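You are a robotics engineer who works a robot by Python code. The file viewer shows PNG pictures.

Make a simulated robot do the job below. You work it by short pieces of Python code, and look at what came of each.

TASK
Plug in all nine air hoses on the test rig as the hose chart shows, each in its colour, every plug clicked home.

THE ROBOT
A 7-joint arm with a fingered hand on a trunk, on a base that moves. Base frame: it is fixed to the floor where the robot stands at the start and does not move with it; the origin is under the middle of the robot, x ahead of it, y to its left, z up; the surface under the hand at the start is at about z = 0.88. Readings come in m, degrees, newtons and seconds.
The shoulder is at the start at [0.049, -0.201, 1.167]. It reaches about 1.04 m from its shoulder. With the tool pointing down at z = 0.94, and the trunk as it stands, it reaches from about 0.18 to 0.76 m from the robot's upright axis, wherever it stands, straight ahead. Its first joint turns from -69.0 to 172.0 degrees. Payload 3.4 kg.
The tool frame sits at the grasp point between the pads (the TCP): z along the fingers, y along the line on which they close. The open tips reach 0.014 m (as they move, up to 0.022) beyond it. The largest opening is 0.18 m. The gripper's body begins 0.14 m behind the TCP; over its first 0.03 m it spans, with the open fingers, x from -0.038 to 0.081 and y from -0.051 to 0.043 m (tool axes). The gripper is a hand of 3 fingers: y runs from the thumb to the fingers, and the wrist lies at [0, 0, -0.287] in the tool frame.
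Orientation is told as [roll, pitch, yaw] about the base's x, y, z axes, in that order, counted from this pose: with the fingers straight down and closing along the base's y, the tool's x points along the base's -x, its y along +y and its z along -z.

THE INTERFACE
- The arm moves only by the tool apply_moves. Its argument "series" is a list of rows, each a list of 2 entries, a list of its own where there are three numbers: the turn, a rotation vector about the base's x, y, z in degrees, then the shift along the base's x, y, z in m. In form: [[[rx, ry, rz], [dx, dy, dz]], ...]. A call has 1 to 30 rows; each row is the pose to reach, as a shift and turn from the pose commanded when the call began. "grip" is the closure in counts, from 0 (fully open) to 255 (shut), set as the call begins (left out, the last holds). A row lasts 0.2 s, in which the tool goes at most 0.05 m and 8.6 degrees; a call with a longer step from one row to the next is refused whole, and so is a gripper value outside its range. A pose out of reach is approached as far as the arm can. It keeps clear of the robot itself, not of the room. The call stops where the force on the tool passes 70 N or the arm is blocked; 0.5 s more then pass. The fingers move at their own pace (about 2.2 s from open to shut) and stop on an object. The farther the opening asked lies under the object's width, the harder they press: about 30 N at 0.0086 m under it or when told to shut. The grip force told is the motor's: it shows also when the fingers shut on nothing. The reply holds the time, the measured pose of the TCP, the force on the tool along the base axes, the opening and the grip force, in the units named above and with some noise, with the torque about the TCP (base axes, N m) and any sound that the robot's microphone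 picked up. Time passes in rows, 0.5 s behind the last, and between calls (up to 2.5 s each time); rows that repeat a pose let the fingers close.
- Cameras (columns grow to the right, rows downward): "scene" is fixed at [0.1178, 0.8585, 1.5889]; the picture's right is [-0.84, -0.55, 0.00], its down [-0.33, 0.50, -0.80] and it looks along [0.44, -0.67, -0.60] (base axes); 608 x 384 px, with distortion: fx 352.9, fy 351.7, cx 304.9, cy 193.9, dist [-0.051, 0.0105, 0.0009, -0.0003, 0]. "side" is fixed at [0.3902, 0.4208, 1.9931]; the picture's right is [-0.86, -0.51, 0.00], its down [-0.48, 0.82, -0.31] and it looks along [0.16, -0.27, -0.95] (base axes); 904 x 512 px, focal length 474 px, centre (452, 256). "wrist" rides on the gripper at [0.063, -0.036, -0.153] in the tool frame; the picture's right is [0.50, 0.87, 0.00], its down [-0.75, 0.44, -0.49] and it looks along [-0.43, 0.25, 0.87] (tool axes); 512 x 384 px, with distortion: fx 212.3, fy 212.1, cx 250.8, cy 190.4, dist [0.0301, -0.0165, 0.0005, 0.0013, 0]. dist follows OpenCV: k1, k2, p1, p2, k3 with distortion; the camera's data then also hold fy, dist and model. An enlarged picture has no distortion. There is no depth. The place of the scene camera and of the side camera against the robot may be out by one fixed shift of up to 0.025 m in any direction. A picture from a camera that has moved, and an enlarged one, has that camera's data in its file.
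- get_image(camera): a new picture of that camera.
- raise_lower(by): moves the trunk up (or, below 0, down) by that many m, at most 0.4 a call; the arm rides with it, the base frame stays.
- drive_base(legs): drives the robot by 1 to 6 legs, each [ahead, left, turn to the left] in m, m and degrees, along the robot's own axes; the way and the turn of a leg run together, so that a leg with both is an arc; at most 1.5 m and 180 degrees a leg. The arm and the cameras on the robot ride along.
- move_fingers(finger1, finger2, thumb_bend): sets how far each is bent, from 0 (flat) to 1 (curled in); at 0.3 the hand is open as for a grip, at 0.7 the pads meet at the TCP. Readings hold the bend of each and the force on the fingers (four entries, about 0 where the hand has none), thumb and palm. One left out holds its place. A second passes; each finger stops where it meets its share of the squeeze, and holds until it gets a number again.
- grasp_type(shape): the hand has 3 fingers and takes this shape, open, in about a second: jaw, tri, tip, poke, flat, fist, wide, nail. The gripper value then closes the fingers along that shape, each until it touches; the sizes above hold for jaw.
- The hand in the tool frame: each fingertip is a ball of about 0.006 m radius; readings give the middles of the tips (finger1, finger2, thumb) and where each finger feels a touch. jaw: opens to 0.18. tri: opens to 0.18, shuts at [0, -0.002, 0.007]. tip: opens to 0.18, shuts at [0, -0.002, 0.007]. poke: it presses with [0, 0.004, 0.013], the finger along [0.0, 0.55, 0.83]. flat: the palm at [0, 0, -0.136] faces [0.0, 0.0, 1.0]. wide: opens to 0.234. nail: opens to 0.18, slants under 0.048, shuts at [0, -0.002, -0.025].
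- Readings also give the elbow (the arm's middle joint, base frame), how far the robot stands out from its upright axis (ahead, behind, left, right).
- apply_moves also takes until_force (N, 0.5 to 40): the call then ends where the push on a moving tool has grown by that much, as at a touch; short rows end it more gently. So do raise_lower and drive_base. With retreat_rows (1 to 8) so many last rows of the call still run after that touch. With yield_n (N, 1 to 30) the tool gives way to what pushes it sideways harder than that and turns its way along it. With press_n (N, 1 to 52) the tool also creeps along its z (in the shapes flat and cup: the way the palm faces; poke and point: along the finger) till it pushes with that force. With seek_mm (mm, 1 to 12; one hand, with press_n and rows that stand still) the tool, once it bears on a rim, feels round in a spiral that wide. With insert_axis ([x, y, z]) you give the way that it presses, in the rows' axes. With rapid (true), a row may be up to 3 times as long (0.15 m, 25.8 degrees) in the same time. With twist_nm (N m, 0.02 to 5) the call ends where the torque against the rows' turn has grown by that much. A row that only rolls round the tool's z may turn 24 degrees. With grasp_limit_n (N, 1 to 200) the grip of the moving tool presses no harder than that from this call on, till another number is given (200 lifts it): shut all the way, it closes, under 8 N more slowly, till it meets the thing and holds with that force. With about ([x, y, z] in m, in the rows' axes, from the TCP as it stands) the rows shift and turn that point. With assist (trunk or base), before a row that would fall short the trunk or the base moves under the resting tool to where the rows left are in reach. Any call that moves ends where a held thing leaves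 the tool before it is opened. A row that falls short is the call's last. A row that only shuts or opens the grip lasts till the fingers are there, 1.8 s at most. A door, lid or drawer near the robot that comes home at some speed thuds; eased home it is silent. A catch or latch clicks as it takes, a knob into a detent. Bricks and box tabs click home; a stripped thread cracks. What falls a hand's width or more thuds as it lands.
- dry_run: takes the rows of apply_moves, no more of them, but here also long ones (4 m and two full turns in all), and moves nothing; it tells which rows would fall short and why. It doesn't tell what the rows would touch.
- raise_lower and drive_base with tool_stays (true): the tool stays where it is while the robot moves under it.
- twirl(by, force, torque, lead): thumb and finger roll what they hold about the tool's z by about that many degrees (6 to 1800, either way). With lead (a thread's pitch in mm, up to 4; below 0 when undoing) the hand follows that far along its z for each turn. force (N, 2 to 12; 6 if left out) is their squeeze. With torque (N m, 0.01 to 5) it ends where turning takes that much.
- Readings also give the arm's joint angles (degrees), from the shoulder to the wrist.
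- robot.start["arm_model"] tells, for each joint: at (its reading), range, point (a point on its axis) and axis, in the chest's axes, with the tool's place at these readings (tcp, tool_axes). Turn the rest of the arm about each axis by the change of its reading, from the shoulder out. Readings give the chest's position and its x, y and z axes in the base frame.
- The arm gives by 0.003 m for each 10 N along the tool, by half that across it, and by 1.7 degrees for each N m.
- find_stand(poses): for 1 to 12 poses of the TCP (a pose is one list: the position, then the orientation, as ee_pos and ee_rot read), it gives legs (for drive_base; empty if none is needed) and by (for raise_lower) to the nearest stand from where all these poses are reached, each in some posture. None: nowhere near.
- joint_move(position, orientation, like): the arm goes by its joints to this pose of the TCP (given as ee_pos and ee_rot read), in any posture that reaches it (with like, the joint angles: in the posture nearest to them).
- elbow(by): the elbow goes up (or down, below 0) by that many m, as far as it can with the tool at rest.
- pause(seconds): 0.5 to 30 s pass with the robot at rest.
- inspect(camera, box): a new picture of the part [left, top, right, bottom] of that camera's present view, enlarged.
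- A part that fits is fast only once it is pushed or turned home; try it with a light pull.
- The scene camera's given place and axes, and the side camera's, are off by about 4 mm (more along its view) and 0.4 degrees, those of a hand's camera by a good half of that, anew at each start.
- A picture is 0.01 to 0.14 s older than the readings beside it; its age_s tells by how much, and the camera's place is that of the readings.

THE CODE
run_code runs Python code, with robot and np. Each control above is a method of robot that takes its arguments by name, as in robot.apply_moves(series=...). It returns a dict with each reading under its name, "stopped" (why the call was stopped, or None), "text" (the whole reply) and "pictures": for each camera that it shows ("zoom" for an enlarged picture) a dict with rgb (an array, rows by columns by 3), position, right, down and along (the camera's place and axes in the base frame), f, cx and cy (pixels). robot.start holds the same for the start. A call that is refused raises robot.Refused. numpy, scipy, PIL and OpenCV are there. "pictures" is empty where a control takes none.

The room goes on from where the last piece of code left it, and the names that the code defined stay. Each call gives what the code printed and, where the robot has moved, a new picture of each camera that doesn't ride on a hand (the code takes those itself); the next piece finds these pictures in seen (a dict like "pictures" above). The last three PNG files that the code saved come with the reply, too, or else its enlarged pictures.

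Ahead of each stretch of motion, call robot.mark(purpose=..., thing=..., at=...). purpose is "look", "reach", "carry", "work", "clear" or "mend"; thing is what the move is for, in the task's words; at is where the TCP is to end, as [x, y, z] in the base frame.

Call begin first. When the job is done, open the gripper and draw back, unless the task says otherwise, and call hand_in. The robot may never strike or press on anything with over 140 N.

Request:
begin()

```text
The code runs in /workdir/runs/start0.
t: 0.0
ee_pos: [0.446, 0.0296, 1.1816]
ee_rot: [0.2, 0.2, 0.0]
force: [0.1, 0.0, -0.1]
ft_torque: [0.0, 0.03, -0.01]
width: 0.1799
grasp_force: 0.0
shape: jaw
bend: [0.3, 0.3, 0.3]
finger forces: [0.1, 0.0, 0.0, 0.0, 0.0, 0.0]
fingertips: [[0.0823, 0.0481, 0.0068], [-0.083, 0.0483, 0.0067], [0.0008, -0.0965, 0.0068]]
joint angles: [117.4, 17.3, -72.9, 84.8, -69.6, 114.2, 165.1]
elbow: [0.395, -0.2853, 1.3151]
trunk travel left (down, up): [-0.275, 0.267]
robot x, y, heading: [0.0004, 0.0, 0.0]
stands out: [0.558, 0.255, 0.238, 0.368]
chest position: [0.0329, -0.0018, 1.1685]
chest axes: [[0.995, 0.0002, -0.0994], [0.0, 1.0, 0.0025], [0.0994, -0.0025, 0.995]]
at 0 s; pictures: scene, side
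```

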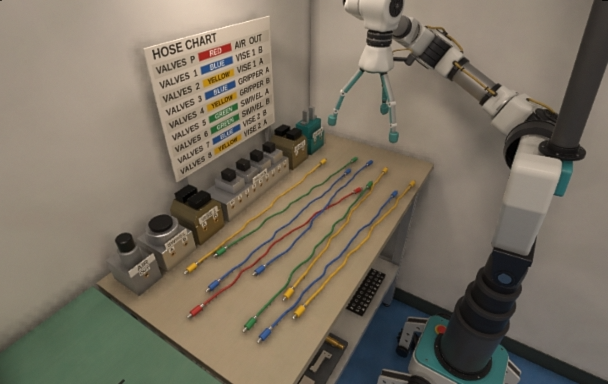

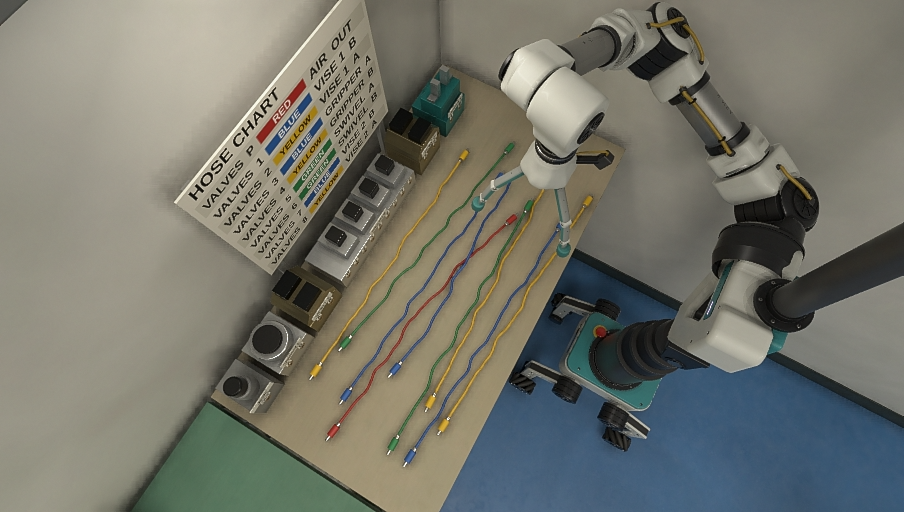

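```python
from PIL import Image
import cv2
print(robot.start.keys())
print(robot.start['arm_model'])
for k,p in robot.start['pictures'].items():
    print(k,{a:b for a,b in p.items() if a!='rgb'})
def save(p,name):
    Image.fromarray(np.asarray(p['rgb']).astype(np.uint8)).save(name)
r=robot.inspect(camera='scene',box=[135,10,295,190]); save(r['pictures']['zoom'],'a.png'); print(r['text'])
print({a:b for a,b in r['pictures']['zoom'].items() if a!='rgb'}, r['pictures']['zoom']['rgb'].shape)
r=robot.inspect(camera='scene',box=[100,170,240,300]); save(r['pictures']['zoom'],'b.png')
r=robot.inspect(camera='scene',box=[200,100,340,230]); save(r['pictures']['zoom'],'c.png')
```

```text
dict_keys(['stopped', 'text', 't', 'ee_pos', 'ee_rot', 'force', 'ft_torque', 'width', 'grasp_force', 'shape', 'bend', 'finger forces', 'fingertips', 'joint angles', 'elbow', 'trunk travel left (down, up)', 'robot x, y, heading', 'stands out', 'chest position', 'chest axes', 'pictures', 'arm_model'])
{'at': [117.4, 17.28, -72.87, 84.82, -69.61, 114.23, 165.14], 'range': [[-66.0, 170.0], [-23.0, 147.0], [-147.0, 147.0], [2.0, 144.0], [-164.0, 164.0], [-115.0, 115.0], [-172.0, 172.0]], 'point': [[0.0157, -0.1231, 0.0006], [0.0156, -0.1981, 0.0008], [0.1133, -0.2322, 0.0519], [0.3449, -0.2827, 0.1839], [0.3934, -0.1944, 0.2456], [0.3758, 0.0359, 0.3425], [0.3814, 0.0356, 0.2878]], 'axis': [[-0.0002, -1.0, 0.0025], [0.4634, -0.0023, -0.8862], [0.8461, -0.2962, 0.4432], [-0.5204, -0.2791, 0.807], [0.1912, 0.883, 0.4286], [-0.9614, 0.2565, -0.0996], [0.102, -0.004, -0.9948]], 'slides': [False, False, False, False, False, False, False], 'tcp': [0.405, 0.0347, 0.0568], 'tool_axes': [[-0.9948, 0.0, -0.102], [0.0004, 1.0, -0.004], [0.102, -0.004, -0.9948]]}
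scene {'position': array([0.1178, 0.8585, 1.5889]), 'right': array([-0.838 , -0.5457,  0.    ]), 'down': array([-0.3251,  0.4992, -0.8032]), 'along': array([ 0.4383, -0.673 , -0.5957]), 'f': 352.9, 'cx': 304.9, 'cy': 193.9, 'fy': 351.7, 'dist': array([-0.051 ,  0.0105,  0.0009, -0.0003,  0.    ]), 'model': 'radial', 'age_s': 0.049}
wrist {'position': array([ 0.3822, -0.0077,  1.3342]), 'right': array([-0.4996,  0.8662,  0.0014]), 'down': array([0.7542, 0.4343, 0.4926]), 'along': array([ 0.4261,  0.2471, -0.8703]), 'f': 212.3, 'cx': 250.8, 'cy': 190.4, 'fy': 212.1, 'dist': array([ 0.0301, -0.0165,  0.0005,  0.0013,  0.    ]), 'model': 'radial', 'age_s': 0.037}
side {'position': array([0.3902, 0.4208, 1.9931]), 'right': array([-0.8609, -0.5087,  0.    ]), 'down': array([-0.4837,  0.8185, -0.31  ]), 'along': array([ 0.1577, -0.2669, -0.9507]), 'f': 473.8, 'cx': 452.0, 'cy': 256.0, 'age_s': 0.042}
2.07 times; it has an f, cx and cy of its own
{'position': array([0.1178, 0.8585, 1.5889]), 'right': array([-0.838 , -0.5457,  0.    ]), 'down': array([-0.3251,  0.4992, -0.8032]), 'along': array([ 0.4383, -0.673 , -0.5957]), 'f': 730.5, 'cx': 494.4, 'cy': 392.0, 'age_s': 0.049} (384, 608, 3)
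at 0 s; pictures: a.png, b.png, c.png
```

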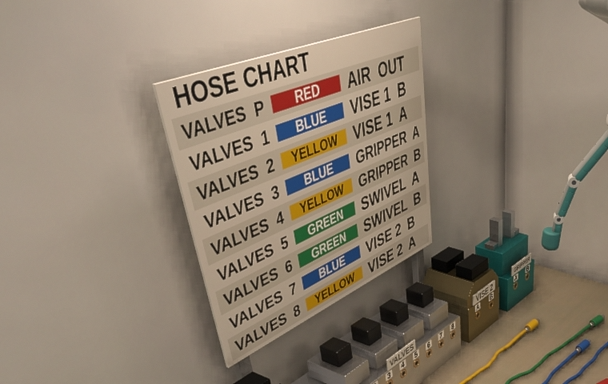

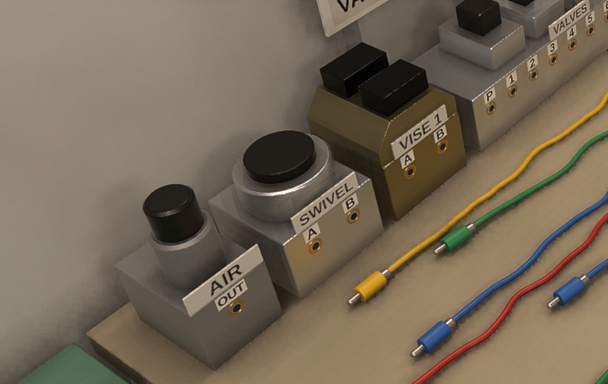

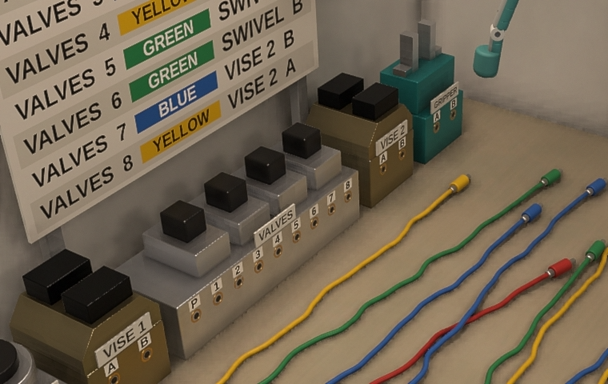

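```python
r=robot.get_image(camera='wrist'); save(r['pictures']['wrist'],'a.png'); W0=r['pictures']['wrist']
r=robot.inspect(camera='side',box=[290,320,490,480]); save(r['pictures']['zoom'],'b.png')
r=robot.inspect(camera='side',box=[430,130,630,270]); save(r['pictures']['zoom'],'c.png')
```

```text
at 0 s; pictures: a.png, b.png, c.png
```

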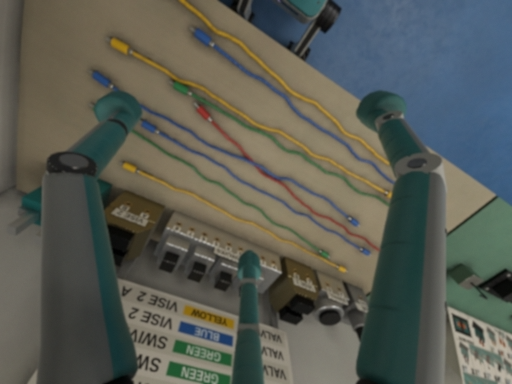

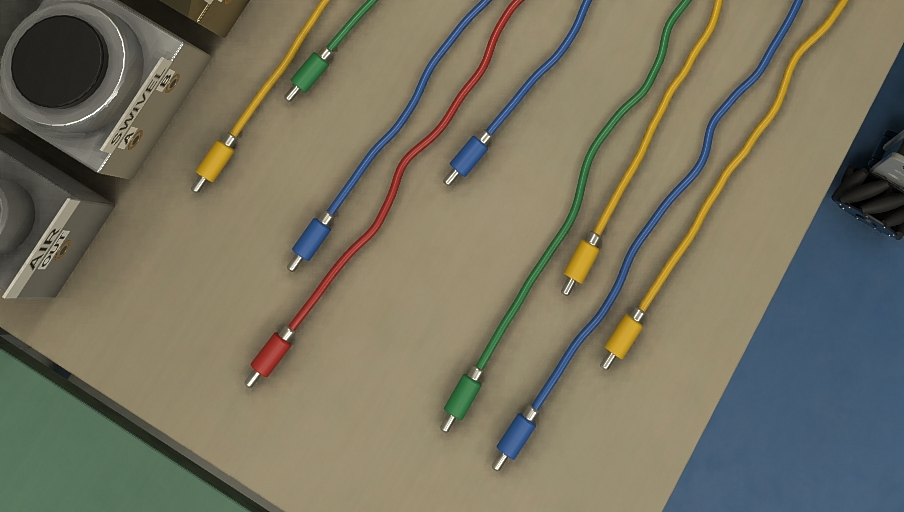

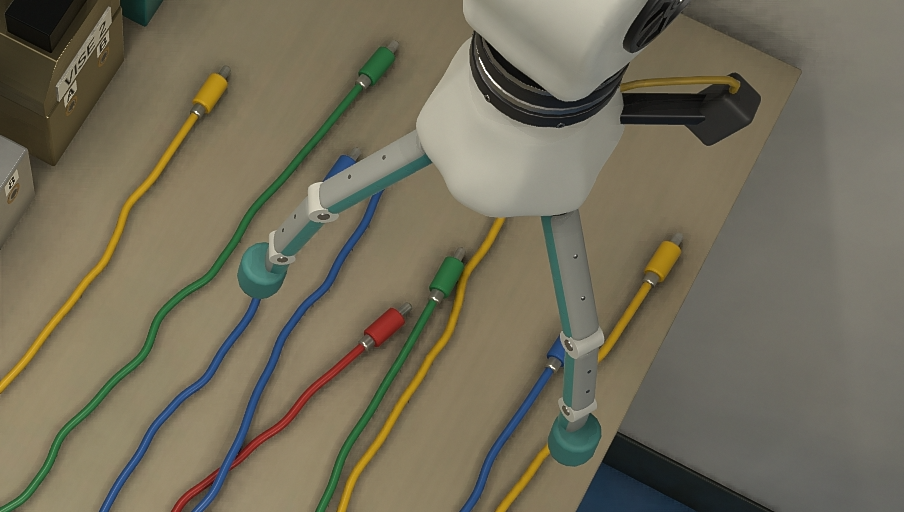

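```python
from scipy.spatial.transform import Rotation as Rot
from scipy.optimize import least_squares
np.set_printoptions(precision=4,suppress=True,linewidth=150)
def ray(p,u,v):
    fx=p['f']; fy=p.get('fy',fx)
    if 'dist' in p and p['dist'] is not None:
        K=np.array([[fx,0,p['cx']],[0,fy,p['cy']],[0,0,1.]])
        x,y=cv2.undistortPoints(np.array([[[u,v]]],float),K,np.array(p['dist'],float))[0,0]
    else:
        x=(u-p['cx'])/fx; y=(v-p['cy'])/fy
    d=x*np.array(p['right'])+y*np.array(p['down'])+np.array(p['along'])
    return np.array(p['position'],float),d/np.linalg.norm(d)
def proj(p,X):
    X=np.asarray(X,float)
    d=X-np.array(p['position'])
    x=d@np.array(p['right']); y=d@np.array(p['down']); z=d@np.array(p['along'])
    x=x/z;y=y/z
    if 'dist' in p and p['dist'] is not None:
        k1,k2,p1,p2,k3=p['dist']; r2=x*x+y*y; f=1+k1*r2+k2*r2*r2+k3*r2**3
        x,y=x*f+2*p1*x*y+p2*(r2+2*x*x), y*f+p1*(r2+2*y*y)+2*p2*x*y
    return np.stack([p['f']*x+p['cx'],p.get('fy',p['f'])*y+p['cy']],-1)
def onplane(p,u,v,val,ax=2):
    o,d=ray(p,u,v); return o+d*(val-o[ax])/d[ax]
def tri(rays):
    A=np.zeros((3,3));b=np.zeros(3)
    for o,d in rays:
        M=np.eye(3)-np.outer(d,d);A+=M;b+=M@o
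    X=np.linalg.solve(A,b)
    return X,[float(np.linalg.norm(np.cross(X-o,d))) for o,d in rays]
def zoom(cam,box):
    return robot.inspect(camera=cam,box=[int(round(b)) for b in box])['pictures']['zoom']
Z={}
Z['sc_L']=zoom('scene',[125,215,225,280]); save(Z['sc_L'],'a.png')
Z['sc_M']=zoom('scene',[215,160,300,220]); save(Z['sc_M'],'b.png')
Z['sc_R']=zoom('scene',[270,115,345,170]); save(Z['sc_R'],'c.png')
for k in Z: print(k,Z[k]['f'],Z[k]['cx'],Z[k]['cy'])
```

```text
sc_L 2040.0 1063.3 -122.5
sc_M 2240.8 606.1 217.0
sc_R 2443.6 285.9 550.0
at 0 s; pictures: a.png, b.png, c.png
```

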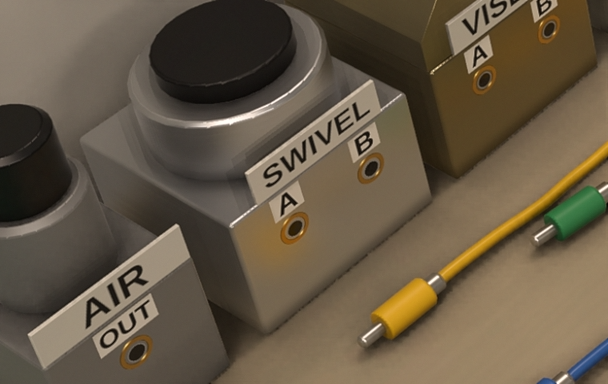

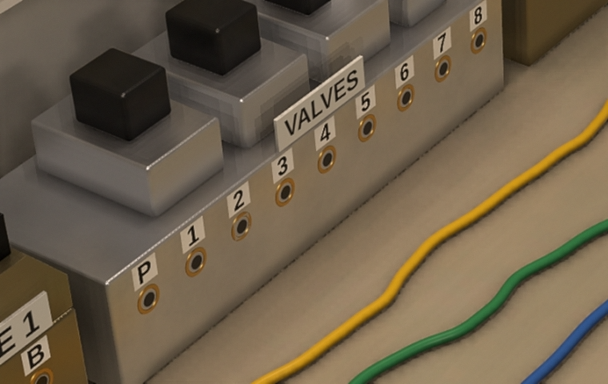

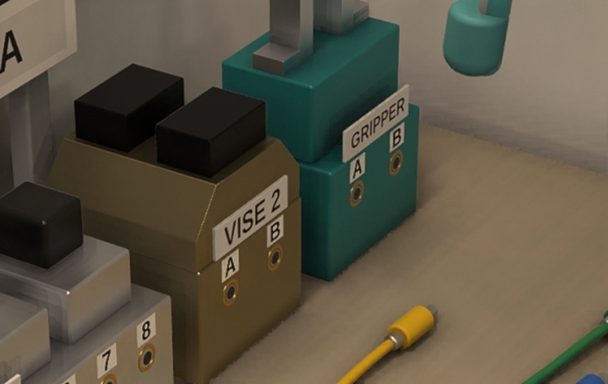

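```python
Z['sd_L']=zoom('side',[215,290,375,415]); save(Z['sd_L'],'a.png')
Z['sd_M']=zoom('side',[310,170,460,295]); save(Z['sd_M'],'b.png')
Z['sd_R']=zoom('side',[380,80,520,180]); save(Z['sd_R'],'c.png')
for k in Z: print(k,Z[k]['f'],Z[k]['cx'],Z[k]['cy'])
```

```text
sc_L 2040.0 1063.3 -122.5
sc_M 2240.8 606.1 217.0
sc_R 2443.6 285.9 550.0
sd_L 1940.6 1095.1 -139.3
sd_M 1940.6 726.4 352.3
sd_R 2425.8 462.2 901.1
at 0 s; pictures: a.png, b.png, c.png
```

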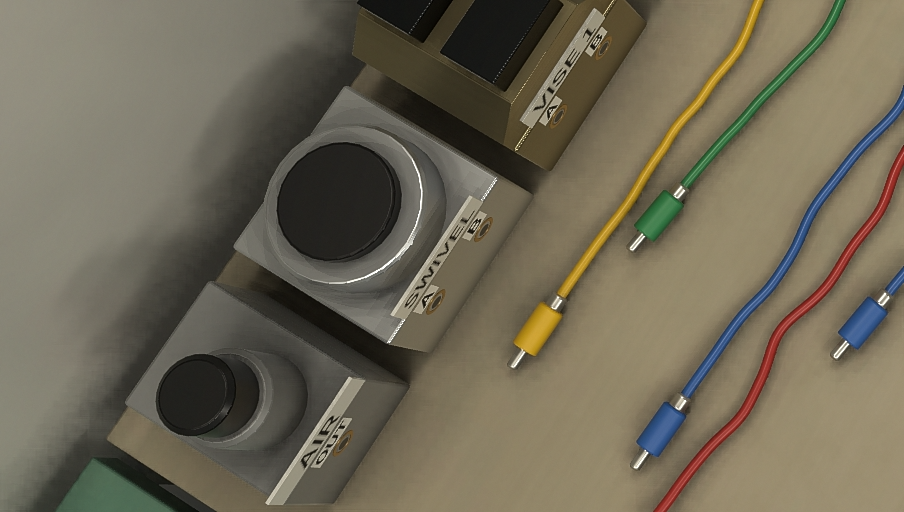

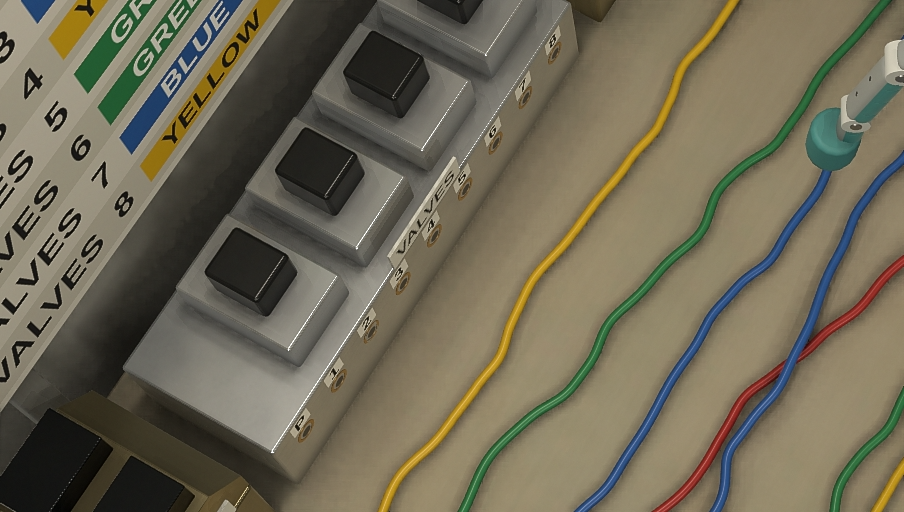

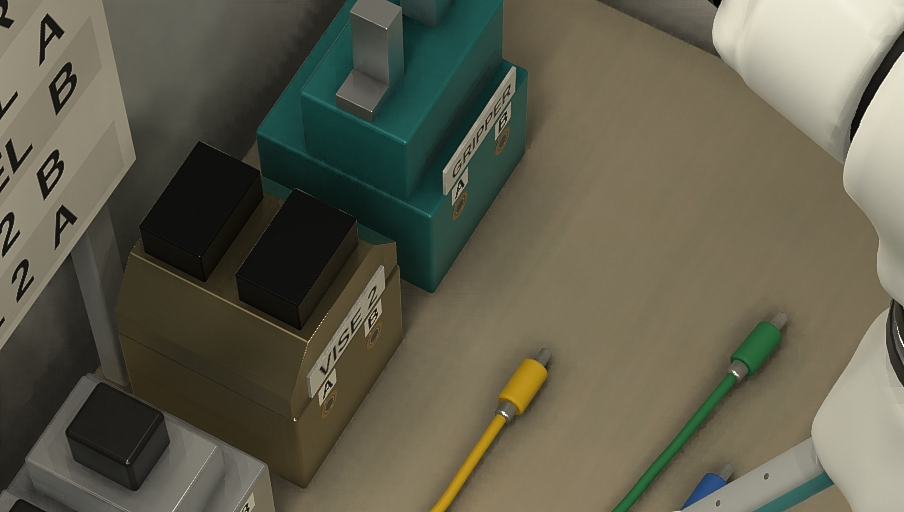

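```python
obs={
'AIR':(('sc_L',137,353),('sd_L',343.5,442)),
'SWA':(('sc_L',295,227.5),('sd_L',436.5,302)),
'SWB':(('sc_L',371.5,168),('sd_L',484.5,229.5)),
'V1A':(('sc_L',484.5,80),('sd_L',559,116)),
'V1B':(('sc_L',550,28),('sd_L',604,48)),
'P':(('sc_M',149,299.5),('sd_M',306,431)),
'1':(('sc_M',196.5,262),('sd_M',339,380)),
'2':(('sc_M',242,226),('sd_M',371,330)),
'3':(('sc_M',285.5,192),('sd_M',403,282)),
'4':(('sc_M',327.5,159),('sd_M',434.5,234.5)),
'5':(('sc_M',367.5,127.5),('sd_M',465,187)),
'6':(('sc_M',406,97),('sd_M',495,141.5)),
'7':(('sc_M',443.5,68),('sd_M',525,96.5)),
'8':(('sc_M',479.5,39.5),('sd_M',555,52)),
'V2A':(('sc_R',231,292.5),('sd_R',330,404)),
'V2B':(('sc_R',275.5,257.5),('sd_R',375,335)),
'GA':(('sc_R',357.5,193.5),('sd_R',459.5,206)),
'GB':(('sc_R',396.5,162.5),('sd_R',502,141)),
}
P0={}
for k,o in obs.items():
    X,e=tri([ray(Z[a],u,v) for a,u,v in o]); P0[k]=X; print(k,X,np.round(e,4))
S=robot.start
def Rof(rot):
    return (Rot.from_euler('xyz',rot,degrees=True)*Rot.from_matrix(np.diag([-1.,1,-1]))).as_matrix()
R0=Rof(S['ee_rot']); tips=np.array(S['ee_pos'])+np.array(S['fingertips'])@R0.T
print(tips)
for c in ['scene','side']: print(proj(S['pictures'][c],tips))
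Z['sc_T']=zoom('scene',[315,60,415,150]); save(Z['sc_T'],'a.png')
Z['sd_T']=zoom('side',[455,170,605,270]); save(Z['sd_T'],'b.png')
print(proj(Z['sc_T'],tips),proj(Z['sd_T'],tips))
```

```text
AIR [0.7424 0.5991 0.9309] [0.0002 0.0002]
SWA [0.7435 0.5163 0.9315] [0. 0.]
SWB [0.7445 0.4721 0.9307] [0.0001 0.0001]
V1A [0.7464 0.4008 0.9293] [0.0001 0.0001]
V1B [0.7467 0.3567 0.93  ] [0. 0.]
P [0.7491 0.2842 0.928 ] [0. 0.]
1 [0.7503 0.2494 0.9272] [0.0001 0.0001]
2 [0.7516 0.2146 0.9266] [0. 0.]
3 [0.7521 0.1804 0.9264] [0.0001 0.0001]
4 [0.7527 0.146  0.9262] [0.0001 0.0001]
5 [0.754  0.1112 0.9254] [0.0001 0.0001]
6 [0.7544 0.0772 0.9256] [0. 0.]
7 [0.7549 0.0429 0.9254] [0. 0.]
8 [0.7552 0.0086 0.9256] [0.0001 0.0001]
V2A [ 0.7564 -0.0692  0.9244] [0.0004 0.0004]
V2B [ 0.7576 -0.1142  0.9238] [0.0004 0.0004]
GA [ 0.7591 -0.2008  0.9235] [0. 0.]
GB [ 0.7601 -0.2456  0.9233] [0. 0.]
[[ 0.3637  0.0777  1.1753]
 [ 0.529   0.0779  1.1748]
 [ 0.4452 -0.0669  1.1745]]
[[392.7392 139.2314]
 [334.9752 123.6738]
 [384.7558 112.6585]]
[[560.1124 248.0857]
 [481.2072 205.9869]
 [555.7139 167.1521]]
[[418.3172 337.9962]
 [175.8652 273.186 ]
 [385.2071 225.8198]] [[606.1228 399.7799]
 [202.1376 184.2386]
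 [583.6028 -14.5909]]
at 0 s; pictures: a.png, b.png
```

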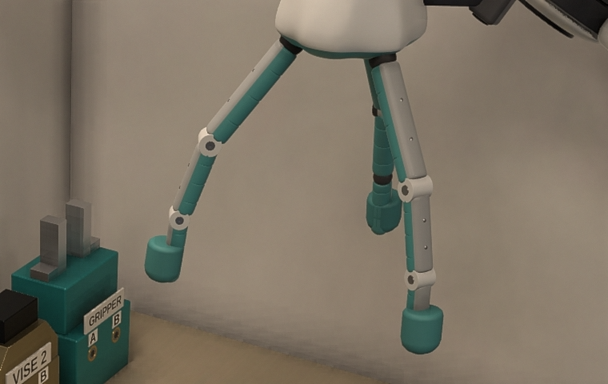

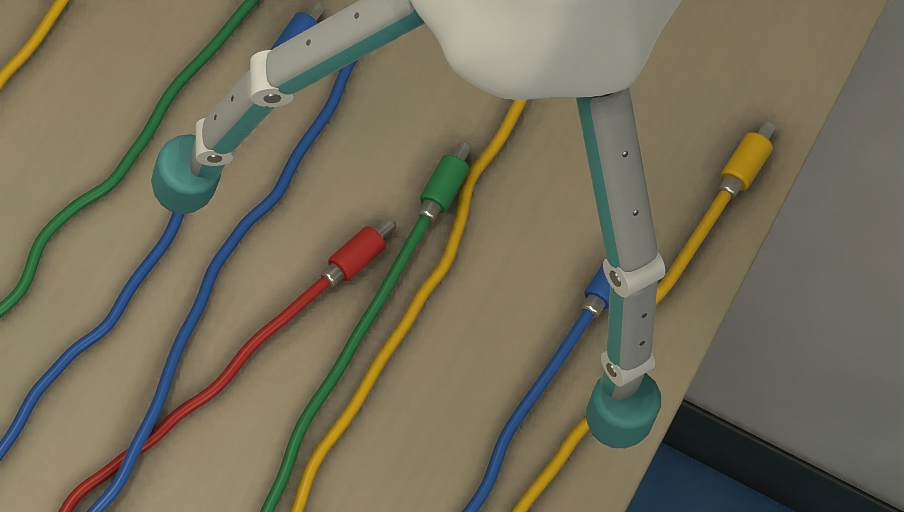

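```python
Z['w1']=zoom('wrist',[330,70,450,160]); save(Z['w1'],'a.png'); print(proj(Z['w1'],tips))
Z['w2']=zoom('wrist',[190,225,310,315]); save(Z['w2'],'b.png'); print(proj(Z['w2'],tips))
Z['w3']=zoom('wrist',[60,60,180,150]); save(Z['w3'],'c.png'); print(proj(Z['w3'],tips))
```

```text
[[ 166.3842  180.6162]
 [-331.1809  797.4967]
 [-834.3435  169.5214]]
[[ 757.3189 -476.9457]
 [ 262.2067  136.8937]
 [-238.4754 -487.9857]]
[[1314.0842  224.1162]
 [ 816.5191  840.9967]
 [ 313.3565  213.0214]]
at 0 s; pictures: a.png, b.png, c.png
```

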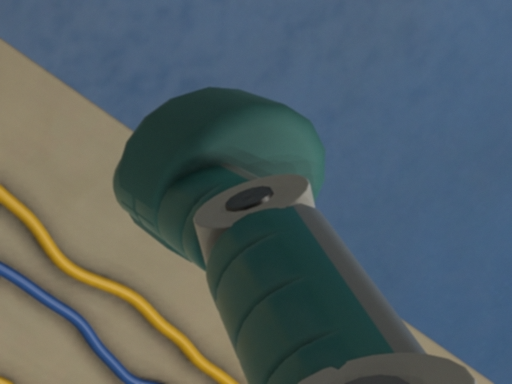

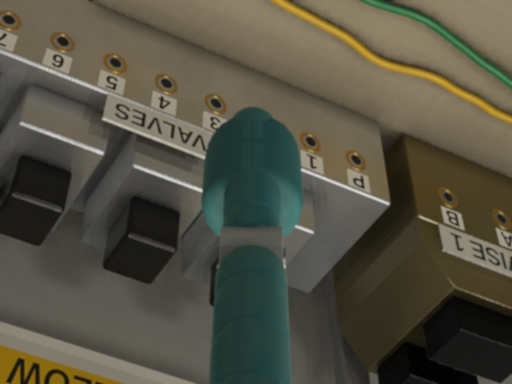

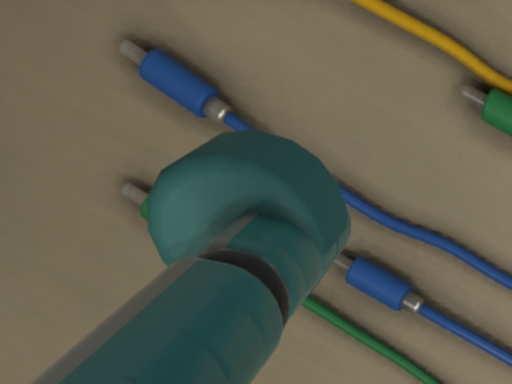

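```python
Z['sc_p1']=zoom('scene',[175,240,280,325]); save(Z['sc_p1'],'a.png')
Z['sc_p2']=zoom('scene',[230,280,330,350]); save(Z['sc_p2'],'b.png')
Z['sc_p3']=zoom('scene',[312,145,422,210]); save(Z['sc_p3'],'c.png')
Z['sd_p1']=zoom('side',[290,320,490,480]); Z['sd_p2']=zoom('side',[430,130,630,270])
```

```text
at 0 s; pictures: a.png, b.png, c.png
```

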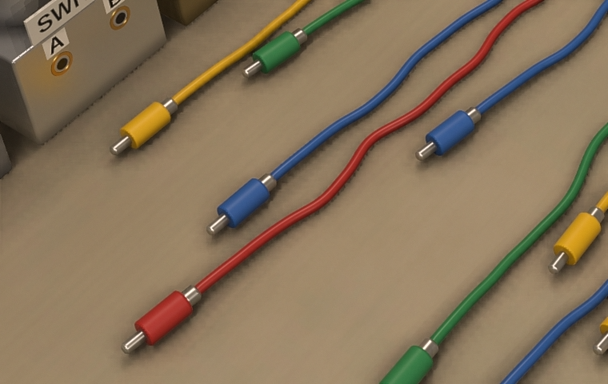

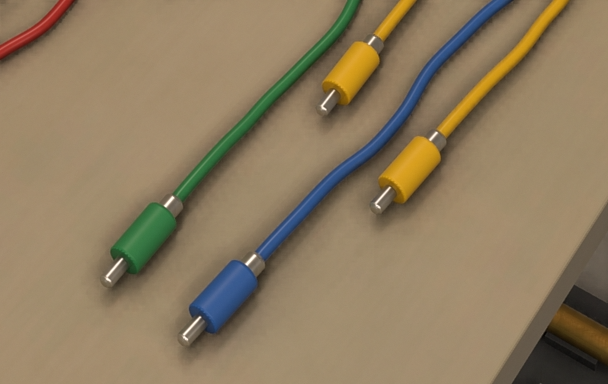

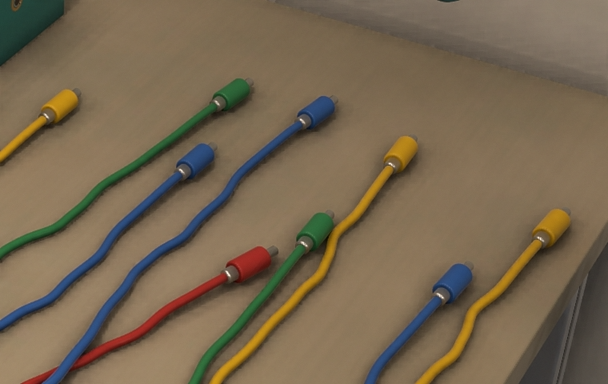

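```python
Z['w4']=zoom('wrist',[160,205,280,295]); save(Z['w4'],'a.png')
Z['w5']=zoom('wrist',[275,205,395,295]); save(Z['w5'],'b.png')
Z['w6']=zoom('wrist',[80,10,240,130]); save(Z['w6'],'c.png')
```

```text
at 0 s; pictures: a.png, b.png, c.png
```

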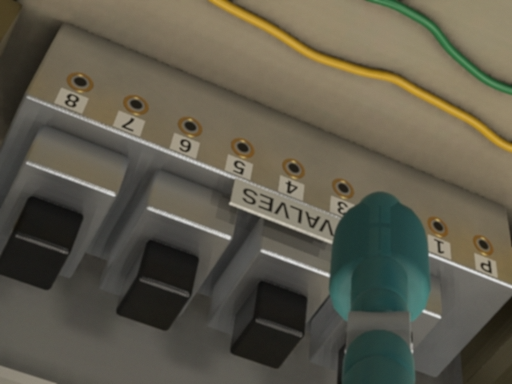

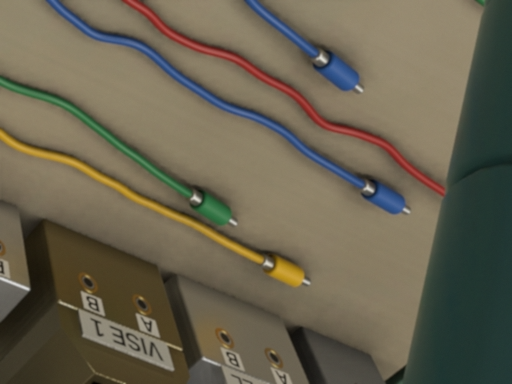

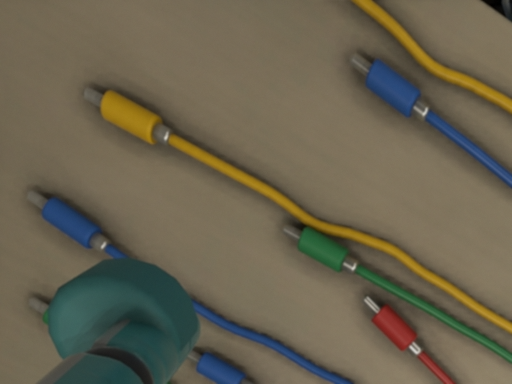

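```python
def cmask(rgb,col):
    hsv=cv2.cvtColor(np.asarray(rgb).astype(np.uint8),cv2.COLOR_RGB2HSV).astype(int)
    h,s,v=hsv[...,0],hsv[...,1],hsv[...,2]
    if col=='Y': m=(h>=14)&(h<=30)&(s>150)&(v>70)
    if col=='G': m=(h>=52)&(h<=80)&(s>95)&(v>30)
    if col=='B': m=(h>=100)&(h<=120)&(s>95)&(v>35)
    if col=='R': m=((h<=6)|(h>=172))&(s>125)&(v>40)
    return m.astype(np.uint8)
def sleeve_c(p,col,u,v):
    m=cmask(p['rgb'],col); m=cv2.morphologyEx(m,cv2.MORPH_CLOSE,np.ones((3,3),np.uint8))
    dt=cv2.distanceTransform(m,cv2.DIST_L2,5)
    r=dt[max(0,int(v)-6):int(v)+7,max(0,int(u)-6):int(u)+7].max()
    k=int(r*1.15)|1
    o=cv2.morphologyEx(m,cv2.MORPH_OPEN,cv2.getStructuringElement(cv2.MORPH_ELLIPSE,(k,k)))
    n,lab,st,cen=cv2.connectedComponentsWithStats(o)
    return cen[lab[int(v),int(u)]]
pl={
'Y1L':[('sc_p1',146,122),('sd_p1',215,161),('w5',287,271)],
'G1L':[('sc_p1',276,52),('sd_p1',310,71),('w5',212,209)],
'B1L':[('sc_p1',243,202),('sd_p1',311,239),('w5',386,198)],
'RL':[('sc_p1',164,318),('sd_p1',271,355)],
'B2L':[('sc_p1',450,132),('sd_p1',468,156),('w5',339,72)],
'G2L':[('sc_p2',143,238),('sd_p1',462,397)],
'Y2L':[('sc_p2',351,73),('sd_p1',581,262)],
'B3L':[('sc_p2',224,297),('sd_p1',516,437)],
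'Y3L':[('sc_p2',410,169),('sd_p1',623,337)],
'Y1R':[('sc_p3',61,105),('sd_p2',210,92)],
'G1R':[('sc_p3',233,94),('sd_p2',376,64)],
'B1R':[('sc_p3',196,159),('w3',378,282)],
'B2R':[('sc_p3',317,111),('w6',71,222),('w3',178,82)],
'RR':[('sc_p3',249,264),('sd_p2',384,326),('w6',394,327)],
'G2R':[('sc_p3',316,230),('sd_p2',447,276),('w6',322,249)],
'Y2R':[('sc_p3',401,153),('w6',131,116)],
'B3R':[('sc_p3',453,282),('w6',392,88)],
'Y3R':[('sc_p3',552,227),('sd_p2',663,260)],
}
OB={}
for k,o in pl.items():
    OB[k]=[]
    for a,u,v in o:
        c=sleeve_c(Z[a],k[0],u,v)
        if np.hypot(c[0]-u,c[1]-v)>2.5: print('diff',k,a,c,u,v); c=(u,v)
        OB[k].append((a,c[0],c[1]))
for k,o in obs.items(): OB[k]=list(o)
for k,o in {'8':('w4',80,82.5),'7':('w4',135.5,105),'6':('w4',190,127),'5':('w4',243,148),'4':('w4',293.5,168.5),'3':('w4',342.5,188.5),'1':('w4',437.5,227),'P':('w4',483.5,245.5),'V1B':('w5',88.5,283),'V1A':('w5',142.5,305),'SWB':('w5',224.5,338),'SWA':('w5',273.5,358)}.items(): OB[k].append(o)
def camof(a): return 'scene' if a.startswith('sc') else 'side' if a.startswith('sd') else 'wrist'
def corr(p,dp,dr):
    q=dict(p); R=Rot.from_rotvec(dr).as_matrix()
    q['position']=np.array(p['position'])+dp
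    for k in('right','down','along'): q[k]=R@np.array(p[k])
    return q
names=list(OB)
X0=np.array([tri([ray(Z[a],u,v) for a,u,v in OB[k]])[0] for k in names])
def res(x,show=False):
    sh=x[:3]; c={'scene':(sh+x[3:6],x[6:9]),'side':(sh+x[9:12],x[12:15]),'wrist':(x[15:18],x[18:21])}
    zp,zs=x[21:23]; X=x[23:].reshape(-1,3); r=[]
    for k,Xk in zip(names,X):
        for a,u,v in OB[k]:
            q=corr(Z[a],*c[camof(a)]); r+=list((proj(q,Xk)-[u,v])/0.8)
        r.append((Xk[2]-(zs if k in pl else zp))/0.0003)
    r+=list(sh/0.012)+list(x[3:6]/0.003)+list(x[9:12]/0.003)+list(x[15:18]/0.0018)
    r+=list(x[6:9]/np.radians(0.3))+list(x[12:15]/np.radians(0.3))+list(x[18:21]/np.radians(0.25))
    return np.array(r)
x0=np.r_[np.zeros(21),0.93,0.89,X0.ravel()]
sol=least_squares(res,x0,x_scale=0.001); x=sol.x
print(np.sqrt(np.mean(sol.fun**2)),x[:23])
cov=np.linalg.inv(sol.jac.T@sol.jac); print(np.sqrt(np.diag(cov))[:26])
CC={'scene':(x[:3]+x[3:6],x[6:9]),'side':(x[:3]+x[9:12],x[12:15])}
PT={k:X for k,X in zip(names,x[23:].reshape(-1,3))}
for k in PT: print(k,PT[k])
print(proj(corr(Z['sc_T'],*CC['scene']),tips),proj(corr(Z['sd_T'],*CC['side']),tips))
```

```text
diff G2L sc_p2 [145.5888 234.5809] 143 238
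diff Y2L sc_p2 [353.0032  69.6518] 351 73
diff B3L sc_p2 [225.2457 293.1627] 224 297
diff Y3L sc_p2 [411.9689 166.3943] 410 169
diff Y1R sc_p3 [ 63.0279 102.7822] 61 105
diff G1R sc_p3 [234.8077  91.4696] 233 94
diff B1R sc_p3 [198.9889 157.1243] 196 159
diff B2R sc_p3 [319.7459 109.0041] 317 111
diff B2R w6 [ 68.4074 220.3775] 71 222
diff B2R w3 [174.9106  80.4083] 178 82
diff RR sc_p3 [251.786  262.1004] 249 264
diff G2R sc_p3 [318.0529 226.6296] 316 230
diff Y2R sc_p3 [403.4036 149.827 ] 401 153
diff Y2R w6 [128.0209 114.574 ] 131 116
diff B3R sc_p3 [455.8627 278.5412] 453 282
diff Y3R sc_p3 [554.6415 223.6855] 552 227
0.47088827417922247 [ 0.0026  0.0002 -0.0013 -0.0004  0.003   0.0035 -0.0023  0.0077  0.0009  0.0006 -0.003  -0.0036  0.0006  0.0001 -0.0025 -0.0001 -0.      0.
  0.0006 -0.003   0.0026  0.9202  0.8848]
[0.0039 0.0056 0.004  0.0025 0.0026 0.0024 0.001  0.0017 0.0027 0.0025 0.0026 0.0025 0.0023 0.0028 0.0027 0.0018 0.0018 0.0018 0.0013 0.003  0.0027
 0.0036 0.0038 0.0034 0.004  0.0038]
Y1L [0.7032 0.5002 0.8848]
G1L [0.6808 0.4146 0.8848]
B1L [0.614  0.5098 0.885 ]
RL [0.5954 0.5865 0.8848]
B2L [0.55   0.406  0.8849]
G2L [0.4684 0.5432 0.8847]
Y2L [0.4442 0.4273 0.8847]
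B3L [0.4237 0.5457 0.8847]
Y3L [0.3939 0.4545 0.8848]
Y1R [ 0.6896 -0.1487  0.8847]
G1R [ 0.5965 -0.2294  0.8847]
B1R [ 0.5779 -0.1386  0.8848]
B2R [ 0.5366 -0.2393  0.8848]
RR [ 0.4957 -0.0516  0.8847]
G2R [ 0.4763 -0.1074  0.8848]
Y2R [ 0.4667 -0.2214  0.8848]
B3R [ 0.3831 -0.1032  0.8848]
Y3R [ 0.3522 -0.1944  0.8848]
AIR [0.748  0.5974 0.9201]
SWA [0.7495 0.5136 0.9201]
SWB [0.75   0.4691 0.9201]
V1A [0.751  0.3977 0.9202]
V1B [0.7515 0.353  0.9203]
P [0.753  0.2807 0.9201]
1 [0.7537 0.2459 0.9201]
2 [0.7544 0.2114 0.9201]
3 [0.7549 0.1771 0.9201]
4 [0.7553 0.1428 0.9201]
5 [0.756  0.1085 0.9202]
6 [0.7566 0.0742 0.9202]
7 [0.757  0.0398 0.9202]
8 [0.7573 0.0055 0.9203]
V2A [ 0.7577 -0.0718  0.9202]
V2B [ 0.7586 -0.1165  0.9202]
GA [ 0.7598 -0.2028  0.9202]
GB [ 0.7606 -0.2474  0.9202]
[[418.8981 339.3847]
 [177.3808 272.7686]
 [386.0817 226.9548]] [[612.1633 403.1704]
 [204.7785 186.9881]
 [588.0937 -14.1917]]
at 0 s; pictures: none, as the robot has not moved
```

```python
def C(a):
    p=Z[a] if isinstance(a,str) else a
    c=camof(a) if isinstance(a,str) else None
    return corr(p,*CC[c]) if c in CC else p
def T(*o): 
    X,e=tri([ray(C(a),u,v) for a,u,v in o]); return X,np.round(e,4)
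Z['sc']=S['pictures']['scene'];Z['sd']=S['pictures']['side']
print('AIR label top L',T(('sc_L',27,333),('sd_L',266,502)))
print('AIR label top R',T(('sc_L',179,224),('sd_L',349,378)))
print('SW label top L',T(('sc_L',246,175),('sd_L',391,314)))
print('SW label top R',T(('sc_L',372,79),('sd_L',472,197)))
print('SW box top L',T(('sc_L',229,227),('sd_L',388,342)))
print('SW box bot L',T(('sc_L',269,333),('sd_L',427,351)))
print('valves label top L',T(('sc_M',275,121),('sd_M',388,260)))
print('valves label top R',T(('sc_M',363,56),('sd_M',455,158)))
print('valves box top L',T(('sc_M',106,284),('sd_M',272,451)))
print('valve blk top',T(('sc_M',147,171),('sd_M',287,350)))
print('valve black top',T(('sc_M',118,91),('sd_M',256,301)))
print('V2 top',T(('sc_R',218,183),('sd_R',309,343)))
print('V2 edge',T(('sc_R',197,272),('sd_R',294,418)))
print('V2 black',T(('sc_R',207,143),('sd_R',298,301)))
print('V2 label',T(('sc_R',213,229),('sd_R',307,375)))
print('G label',T(('sc_R',343,130),('sd_R',443,172)))
print('G box',T(('sc_R',327,172),('sd_R',432,214)))
print('chart',T(('sc',144,48),('sd',175,202)),T(('sc',176,181),('sd',270,274)))
print('table corner',T(('sc',433,164),('sd',624,149)))
for uv in [(575,252),(700,322),(900,432)]: print('wall',onplane(C('sd'),*uv,0.0))
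for uv in [(441,510),(520,352)]: print('edge',onplane(C('sd'),*uv,0.877))
for uv in [(512,378),(560,294),(648,432)]: print('base',onplane(C('sd'),*uv,0.12))
Z['sd_x']=zoom('side',[380,400,450,475]); save(Z['sd_x'],'a.png'); print(Z['sd_x']['f'])
Z['sd_y']=zoom('side',[480,250,720,470]); save(Z['sd_y'],'b.png')
Z['sc_y']=zoom('scene',[290,220,560,384]); save(Z['sc_y'],'c.png')
```

```text
AIR label top L (array([0.7493, 0.6327, 0.9655]), array([0.0005, 0.0005]))
AIR label top R (array([0.7492, 0.5627, 0.9657]), array([0.0005, 0.0005]))
SW label top L (array([0.7513, 0.5268, 0.9631]), array([0.0001, 0.0001]))
SW label top R (array([0.7501, 0.457 , 0.9661]), array([0.0004, 0.0004]))
SW box top L (array([0.7508, 0.5413, 0.9442]), array([0.0003, 0.0003]))
SW box bot L (array([0.7512, 0.5411, 0.8757]), array([0.0015, 0.0015]))
valves label top L (array([0.7541, 0.1806, 0.9657]), array([0.0001, 0.0001]))
valves label top R (array([0.7556, 0.1088, 0.9651]), array([0.0001, 0.0001]))
valves box top L (array([0.7551, 0.3032, 0.9433]), array([0.0003, 0.0003]))
valve blk top (array([0.7701, 0.2546, 0.9729]), array([0., 0.]))
valve black top (array([0.7887, 0.2464, 1.0067]), array([0.0014, 0.0014]))
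V2 top (array([ 0.7592, -0.0625,  0.9897]), array([0.0001, 0.0001]))
V2 edge (array([ 0.7606, -0.045 ,  0.9449]), array([0.0005, 0.0005]))
V2 black (array([ 0.77  , -0.0703,  1.0061]), array([0.0011, 0.0011]))
V2 label (array([ 0.7606, -0.0596,  0.9636]), array([0.0002, 0.0002]))
G label (array([ 0.7611, -0.1883,  0.9663]), array([0.0003, 0.0003]))
G box (array([ 0.7622, -0.1764,  0.945 ]), array([0.0016, 0.0016]))
chart (array([0.8617, 0.3763, 1.3895]), array([0.0002, 0.0002])) (array([0.8619, 0.3776, 1.0294]), array([0.0007, 0.0007]))
table corner (array([ 0.3333, -0.3852,  0.8754]), array([0.0004, 0.0004]))
wall [ 0.2617 -0.4314  0.    ]
wall [-0.3295 -0.4173  0.    ]
wall [-1.168  -0.4047  0.    ]
edge [0.3125 0.6017 0.877 ]
edge [0.3228 0.2281 0.877 ]
base [0.2551 0.2009 0.12  ]
base [ 0.2436 -0.1878  0.12  ]
base [-0.2703  0.1171  0.12  ]
3234.3
at 0 s; pictures: a.png, b.png, c.png
```

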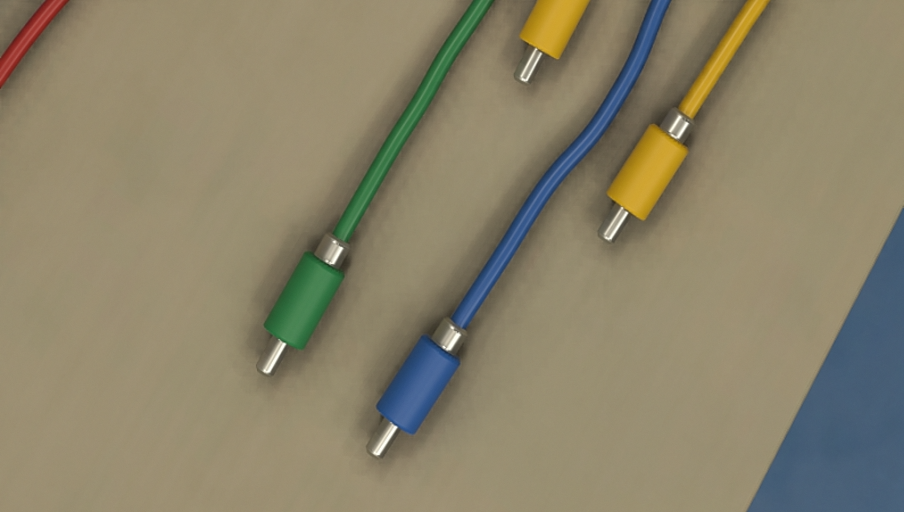

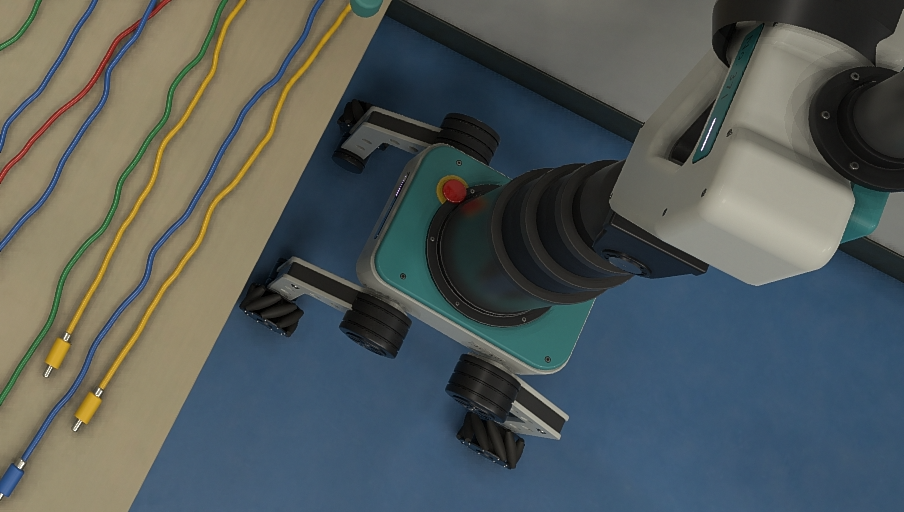

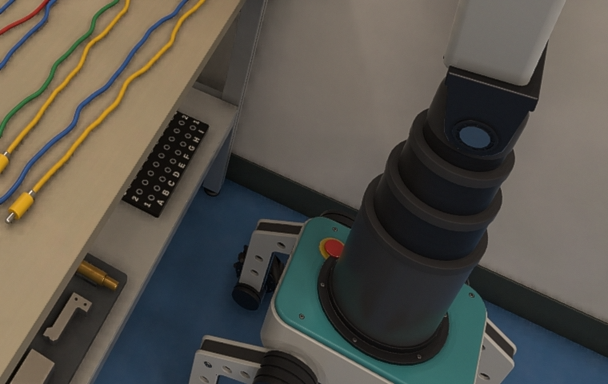

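```python
p=C('sd_x')
pts={'tip':(376,455),'sf':(397,421),'sb':(441,348),'fb':(455,323),'l':(422,336),'r':(460,360)}
q={k:onplane(p,*v,0.8848) for k,v in pts.items()}
n=np.linalg.norm
print('pin',n(q['tip']-q['sf']),'sleeve',n(q['sf']-q['sb']),'ferr',n(q['sb']-q['fb']),'dia',n(q['l']-q['r']))
AM=S['arm_model']
AP=np.array(AM['point']);AA=np.array(AM['axis']);AA/=np.linalg.norm(AA,axis=1)[:,None];AT=np.array(AM['at']);RG=np.array(AM['range'])
def fk(qd,cp,cR):
    R=np.eye(3);t=np.zeros(3);pts=[]
    for i in range(7):
        pts.append(R@AP[i]+t)
        Ri=Rot.from_rotvec(AA[i]*np.radians(qd[i]-AT[i])).as_matrix()
        t=t+R@(AP[i]-Ri@AP[i]);R=R@Ri
    tcp=R@np.array(AM['tcp'])+t; TR=R@np.array(AM['tool_axes']).T
    return cp+cR@tcp,cR@TR,cp+np.array(pts)@cR.T
cp0=np.array(S['chest position']);cR0=np.array(S['chest axes']).T
print(fk(S['joint angles'],cp0,cR0))
def Rtool(yaw,tilt):
    # yaw: heading of the plug's pin; tilt: fingers lean forward along it
    return Rot.from_euler('z',yaw,degrees=True).as_matrix()@Rot.from_euler('y',-tilt,degrees=True).as_matrix()@np.diag([-1.,1,-1])
def ik(pos,R,q0,cp,cR=cR0):
    def f(qd):
        p,TR,_=fk(qd,cp,cR)
        mid=RG.mean(1);half=(RG[:,1]-RG[:,0])/2
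        return np.r_[(p-pos)*1000,Rot.from_matrix(TR@R.T).as_rotvec()*300,0.7*((qd-mid)/half)**3,(qd-q0)*0.002]
    s=least_squares(f,np.clip(q0,RG[:,0]+1,RG[:,1]-1),bounds=(RG[:,0],RG[:,1]))
    return s.x,np.linalg.norm(s.fun[:6])
print(Rtool(0,25))
for by,dz in [(0.35,0),(0.35,0.15)]:
  cp=cp0+[0.0,by,dz]; print('base',by,dz)
  for k,yaw in [('AIR',0),('P',0),('8',0),('GB',0),('Y1L',90),('RL',90),('Y3L',90),('Y1R',-90),('G1R',-90),('Y3R',-90)]:
    qd,e=ik(PT[k]-([0.015,0,0] if yaw==0 else 0),Rtool(yaw,22),np.array([90,17,-72,60,-69,90,165-yaw if yaw>=0 else 170.]),cp)
    print(k,np.round(qd),round(e,1),fk(qd,cp,cR0)[2][3])
```

```text
pin 0.011662427951859998 sleeve 0.025093491661888633 ferr 0.0084939015067514 dia 0.01408713573285992
(array([0.4417, 0.0328, 1.1848]), array([[-1.    ,  0.    ,  0.0023],
       [ 0.0001,  1.    , -0.0011],
       [-0.0023, -0.0012, -1.    ]]), array([[ 0.0486, -0.1249,  1.1672],
       [ 0.0485, -0.1999,  1.1673],
       [ 0.1508, -0.2341,  1.2083],
       [ 0.3943, -0.285 ,  1.3165],
       [ 0.4488, -0.1969,  1.3732],
       [ 0.4411,  0.0332,  1.4719],
       [ 0.4413,  0.033 ,  1.417 ]]))
[[-0.9063  0.      0.4226]
 [ 0.      1.      0.    ]
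 [-0.4226  0.     -0.9063]]
base 0.35 0
AIR [  99.  -23.  -88.   21. -105.   77.  135.] 0.0 [0.3902 0.329  1.1864]
P [ 100.   27.  -93.   73. -102.   76.  138.] 0.0 [0.4049 0.0043 1.1966]
8 [ 96.  53. -87.  71. -98.  73. 109.] 0.0 [ 0.3076 -0.1362  1.1718]
GB [ 94.  55. -82.  33. -88.  72.  67.] 0.0 [ 0.297  -0.1455  1.1636]
Y1L [ 92.   4. -88.  40. -75.  76.  33.] 0.0 [0.4338 0.1585 1.1436]
RL [ 92.   3. -90.  61. -81.  70.  56.] 0.0 [0.434  0.1608 1.1465]
Y3L [ 93.  29. -90. 115. -91.  68.  85.] 0.0 [ 0.3996 -0.0098  1.1496]
Y1R [  71.   39.  -32.   57. -154.  110.  172.] 0.0 [ 0.3417 -0.08    1.0661]
G1R [  60.   56.  -28.   73. -143.  111.  172.] 0.0 [ 0.2518 -0.1591  1.0568]
Y3R [ 163.  120. -135.  119. -130.  115.  172.] 44.8 [ 0.0045 -0.1947  0.9989]
base 0.35 0.15
AIR [  80.  -23.  -67.   21. -137.   70.  135.] 6.2 [0.3826 0.3277 1.2402]
P [  85.   26.  -89.   70. -114.   68.  139.] 0.0 [0.4031 0.0125 1.2503]
8 [  80.   51.  -83.   67. -104.   61.  109.] 0.0 [ 0.3094 -0.1267  1.2505]
GB [ 78.  50. -77.  26. -84.  60.  61.] 0.0 [ 0.3069 -0.1268  1.2416]
Y1L [ 79.  -1. -86.  29. -82.  67.  25.] 0.0 [0.4177 0.1869 1.2102]
RL [ 78.   1. -89.  54. -91.  63.  50.] 0.0 [0.4161 0.1747 1.2015]
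Y3L [  73.   29.  -91.  109. -108.   64.   80.] 0.0 [ 0.3749 -0.008   1.1847]
Y1R [  59.   33.  -23.   51. -163.   97.  172.] 0.0 [ 0.3288 -0.0514  1.1442]
G1R [  44.   48.  -19.   68. -152.   98.  172.] 0.0 [ 0.2372 -0.1311  1.1316]
Y3R [ 170.  141. -147.  119. -156.  112.  166.] 11.7 [-0.0025 -0.1057  1.0324]
at 0 s; pictures: none, as the robot has not moved
```

```python
for bx,by in [(0.04,0.37)]:
  cp=cp0+[bx,by,0]; print('base',bx,by)
  for tilt in (15,25):
   for k,yaw in [('AIR',0),('P',0),('8',0),('GB',0),('Y1L',90),('G1L',85),('RL',90),('Y3L',90),('Y1R',-90),('G1R',-90),('Y2R',-90),('Y3R',-90)]:
    qd,e=ik(PT[k]-([0.015,0,0] if yaw==0 else 0),Rtool(yaw,tilt),np.array([90,17,-72,60,90,-80,-50-yaw]),cp)
    print(tilt,k,np.round(qd),round(e,1),fk(qd,cp,cR0)[2][3])
def eul(R): return (Rot.from_matrix(R@np.diag([-1.,1,-1]))).as_euler('xyz',degrees=True)
poses=[list(PT[k]-([0.015,0,0] if yaw==0 else 0))+list(eul(Rtool(yaw,22))) for k,yaw in [('AIR',0),('GB',0),('Y1L',90),('RL',90),('Y3L',90),('Y1R',-90),('G1R',-90),('Y3R',-90)]]
r=robot.find_stand(poses=[[float(a) for a in p] for p in poses]); print(r['text'])
Z['wf']=zoom('wrist',[300,0,512,260]); save(Z['wf'],'a.png')
```

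```text
base 0.04 0.37
15 AIR [ 99. -13. -94.  58.  81. -83. -17.] 0.0 [0.4547 0.2906 1.1903]
15 P [101.  32. -95.  98.  81. -81. -23.] 0.0 [ 0.4312 -0.0053  1.1977]
15 8 [ 95.  56. -87.  94.  81. -81. -52.] 0.0 [ 0.3277 -0.1331  1.1687]
15 GB [ 93.  58. -80.  56.  85. -81. -92.] 0.0 [ 0.321  -0.1382  1.163 ]
15 Y1L [  94.   10.  -87.   76.   94.  -78. -114.] 0.0 [0.4732 0.1379 1.1569]
15 G1L [  94.   24.  -88.   92.   93.  -77. -107.] 0.0 [0.4538 0.0453 1.1584]
15 RL [ 95.   6. -90.  92.  90. -75. -94.] 0.0 [0.4746 0.1639 1.1637]
15 Y3L [ 97.  28. -93. 141.  82. -74. -66.] 0.0 [0.4421 0.0149 1.172 ]
15 Y1R [ 99.  57. -98.  81.  79. -91.  25.] 0.0 [ 0.3261 -0.1342  1.1755]
15 G1R [ 93.  73. -91.  94.  75. -93.  20.] 0.0 [ 0.2296 -0.1893  1.162 ]
15 Y2R [  6. 107. -16. 119.  84. -75.  29.] 0.0 [ 0.1188 -0.2004  1.272 ]
15 Y3R [ 47. 115. -58. 138.  79. -75.  32.] 0.0 [ 0.0107 -0.1903  1.2819]
25 AIR [ 99.  -9. -96.  72.  70. -81.  -6.] 0.0 [0.4636 0.2602 1.1844]
25 P [ 97.  36. -94. 108.  66. -80. -15.] 0.0 [ 0.4189 -0.0298  1.1734]
25 8 [ 87.  63. -80. 104.  70. -75. -47.] 0.0 [ 0.2926 -0.1568  1.1421]
25 GB [ 84.  67. -71.  72.  81. -72. -86.] 0.0 [ 0.2656 -0.1721  1.1419]
25 Y1L [  88.   16.  -81.   82.   93.  -73. -116.] 0.0 [0.4655 0.0978 1.125 ]
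25 G1L [  87.   29.  -81.   96.   92.  -72. -110.] 0.0 [0.4368 0.0094 1.1224]
25 RL [ 89.  12. -85.  98.  86. -69. -95.] 0.0 [0.4691 0.1194 1.1262]
25 Y3L [  43.   16.  -48.  144.   64. -115.  -85.] 2.7 [0.3329 0.0879 0.8798]
25 Y1R [  99.   55. -102.   86.   71.  -94.   31.] 0.0 [ 0.336  -0.1262  1.1756]
25 G1R [ 93.  72. -94.  99.  66. -95.  27.] 0.0 [ 0.237  -0.1863  1.1591]
25 Y2R [ 58.  91. -60. 123.  65. -97.  33.] 0.0 [ 0.1176 -0.215   1.1651]
25 Y3R [ 36. 114. -53. 143.  67. -78.  44.] 0.0 [ 0.0364 -0.1912  1.2931]
legs: [[0.075, 0.3, 0.0], [0.0, 0.0, 15.0]]
by: -0.1
at 0 s; pictures: scene, side, a.png
```

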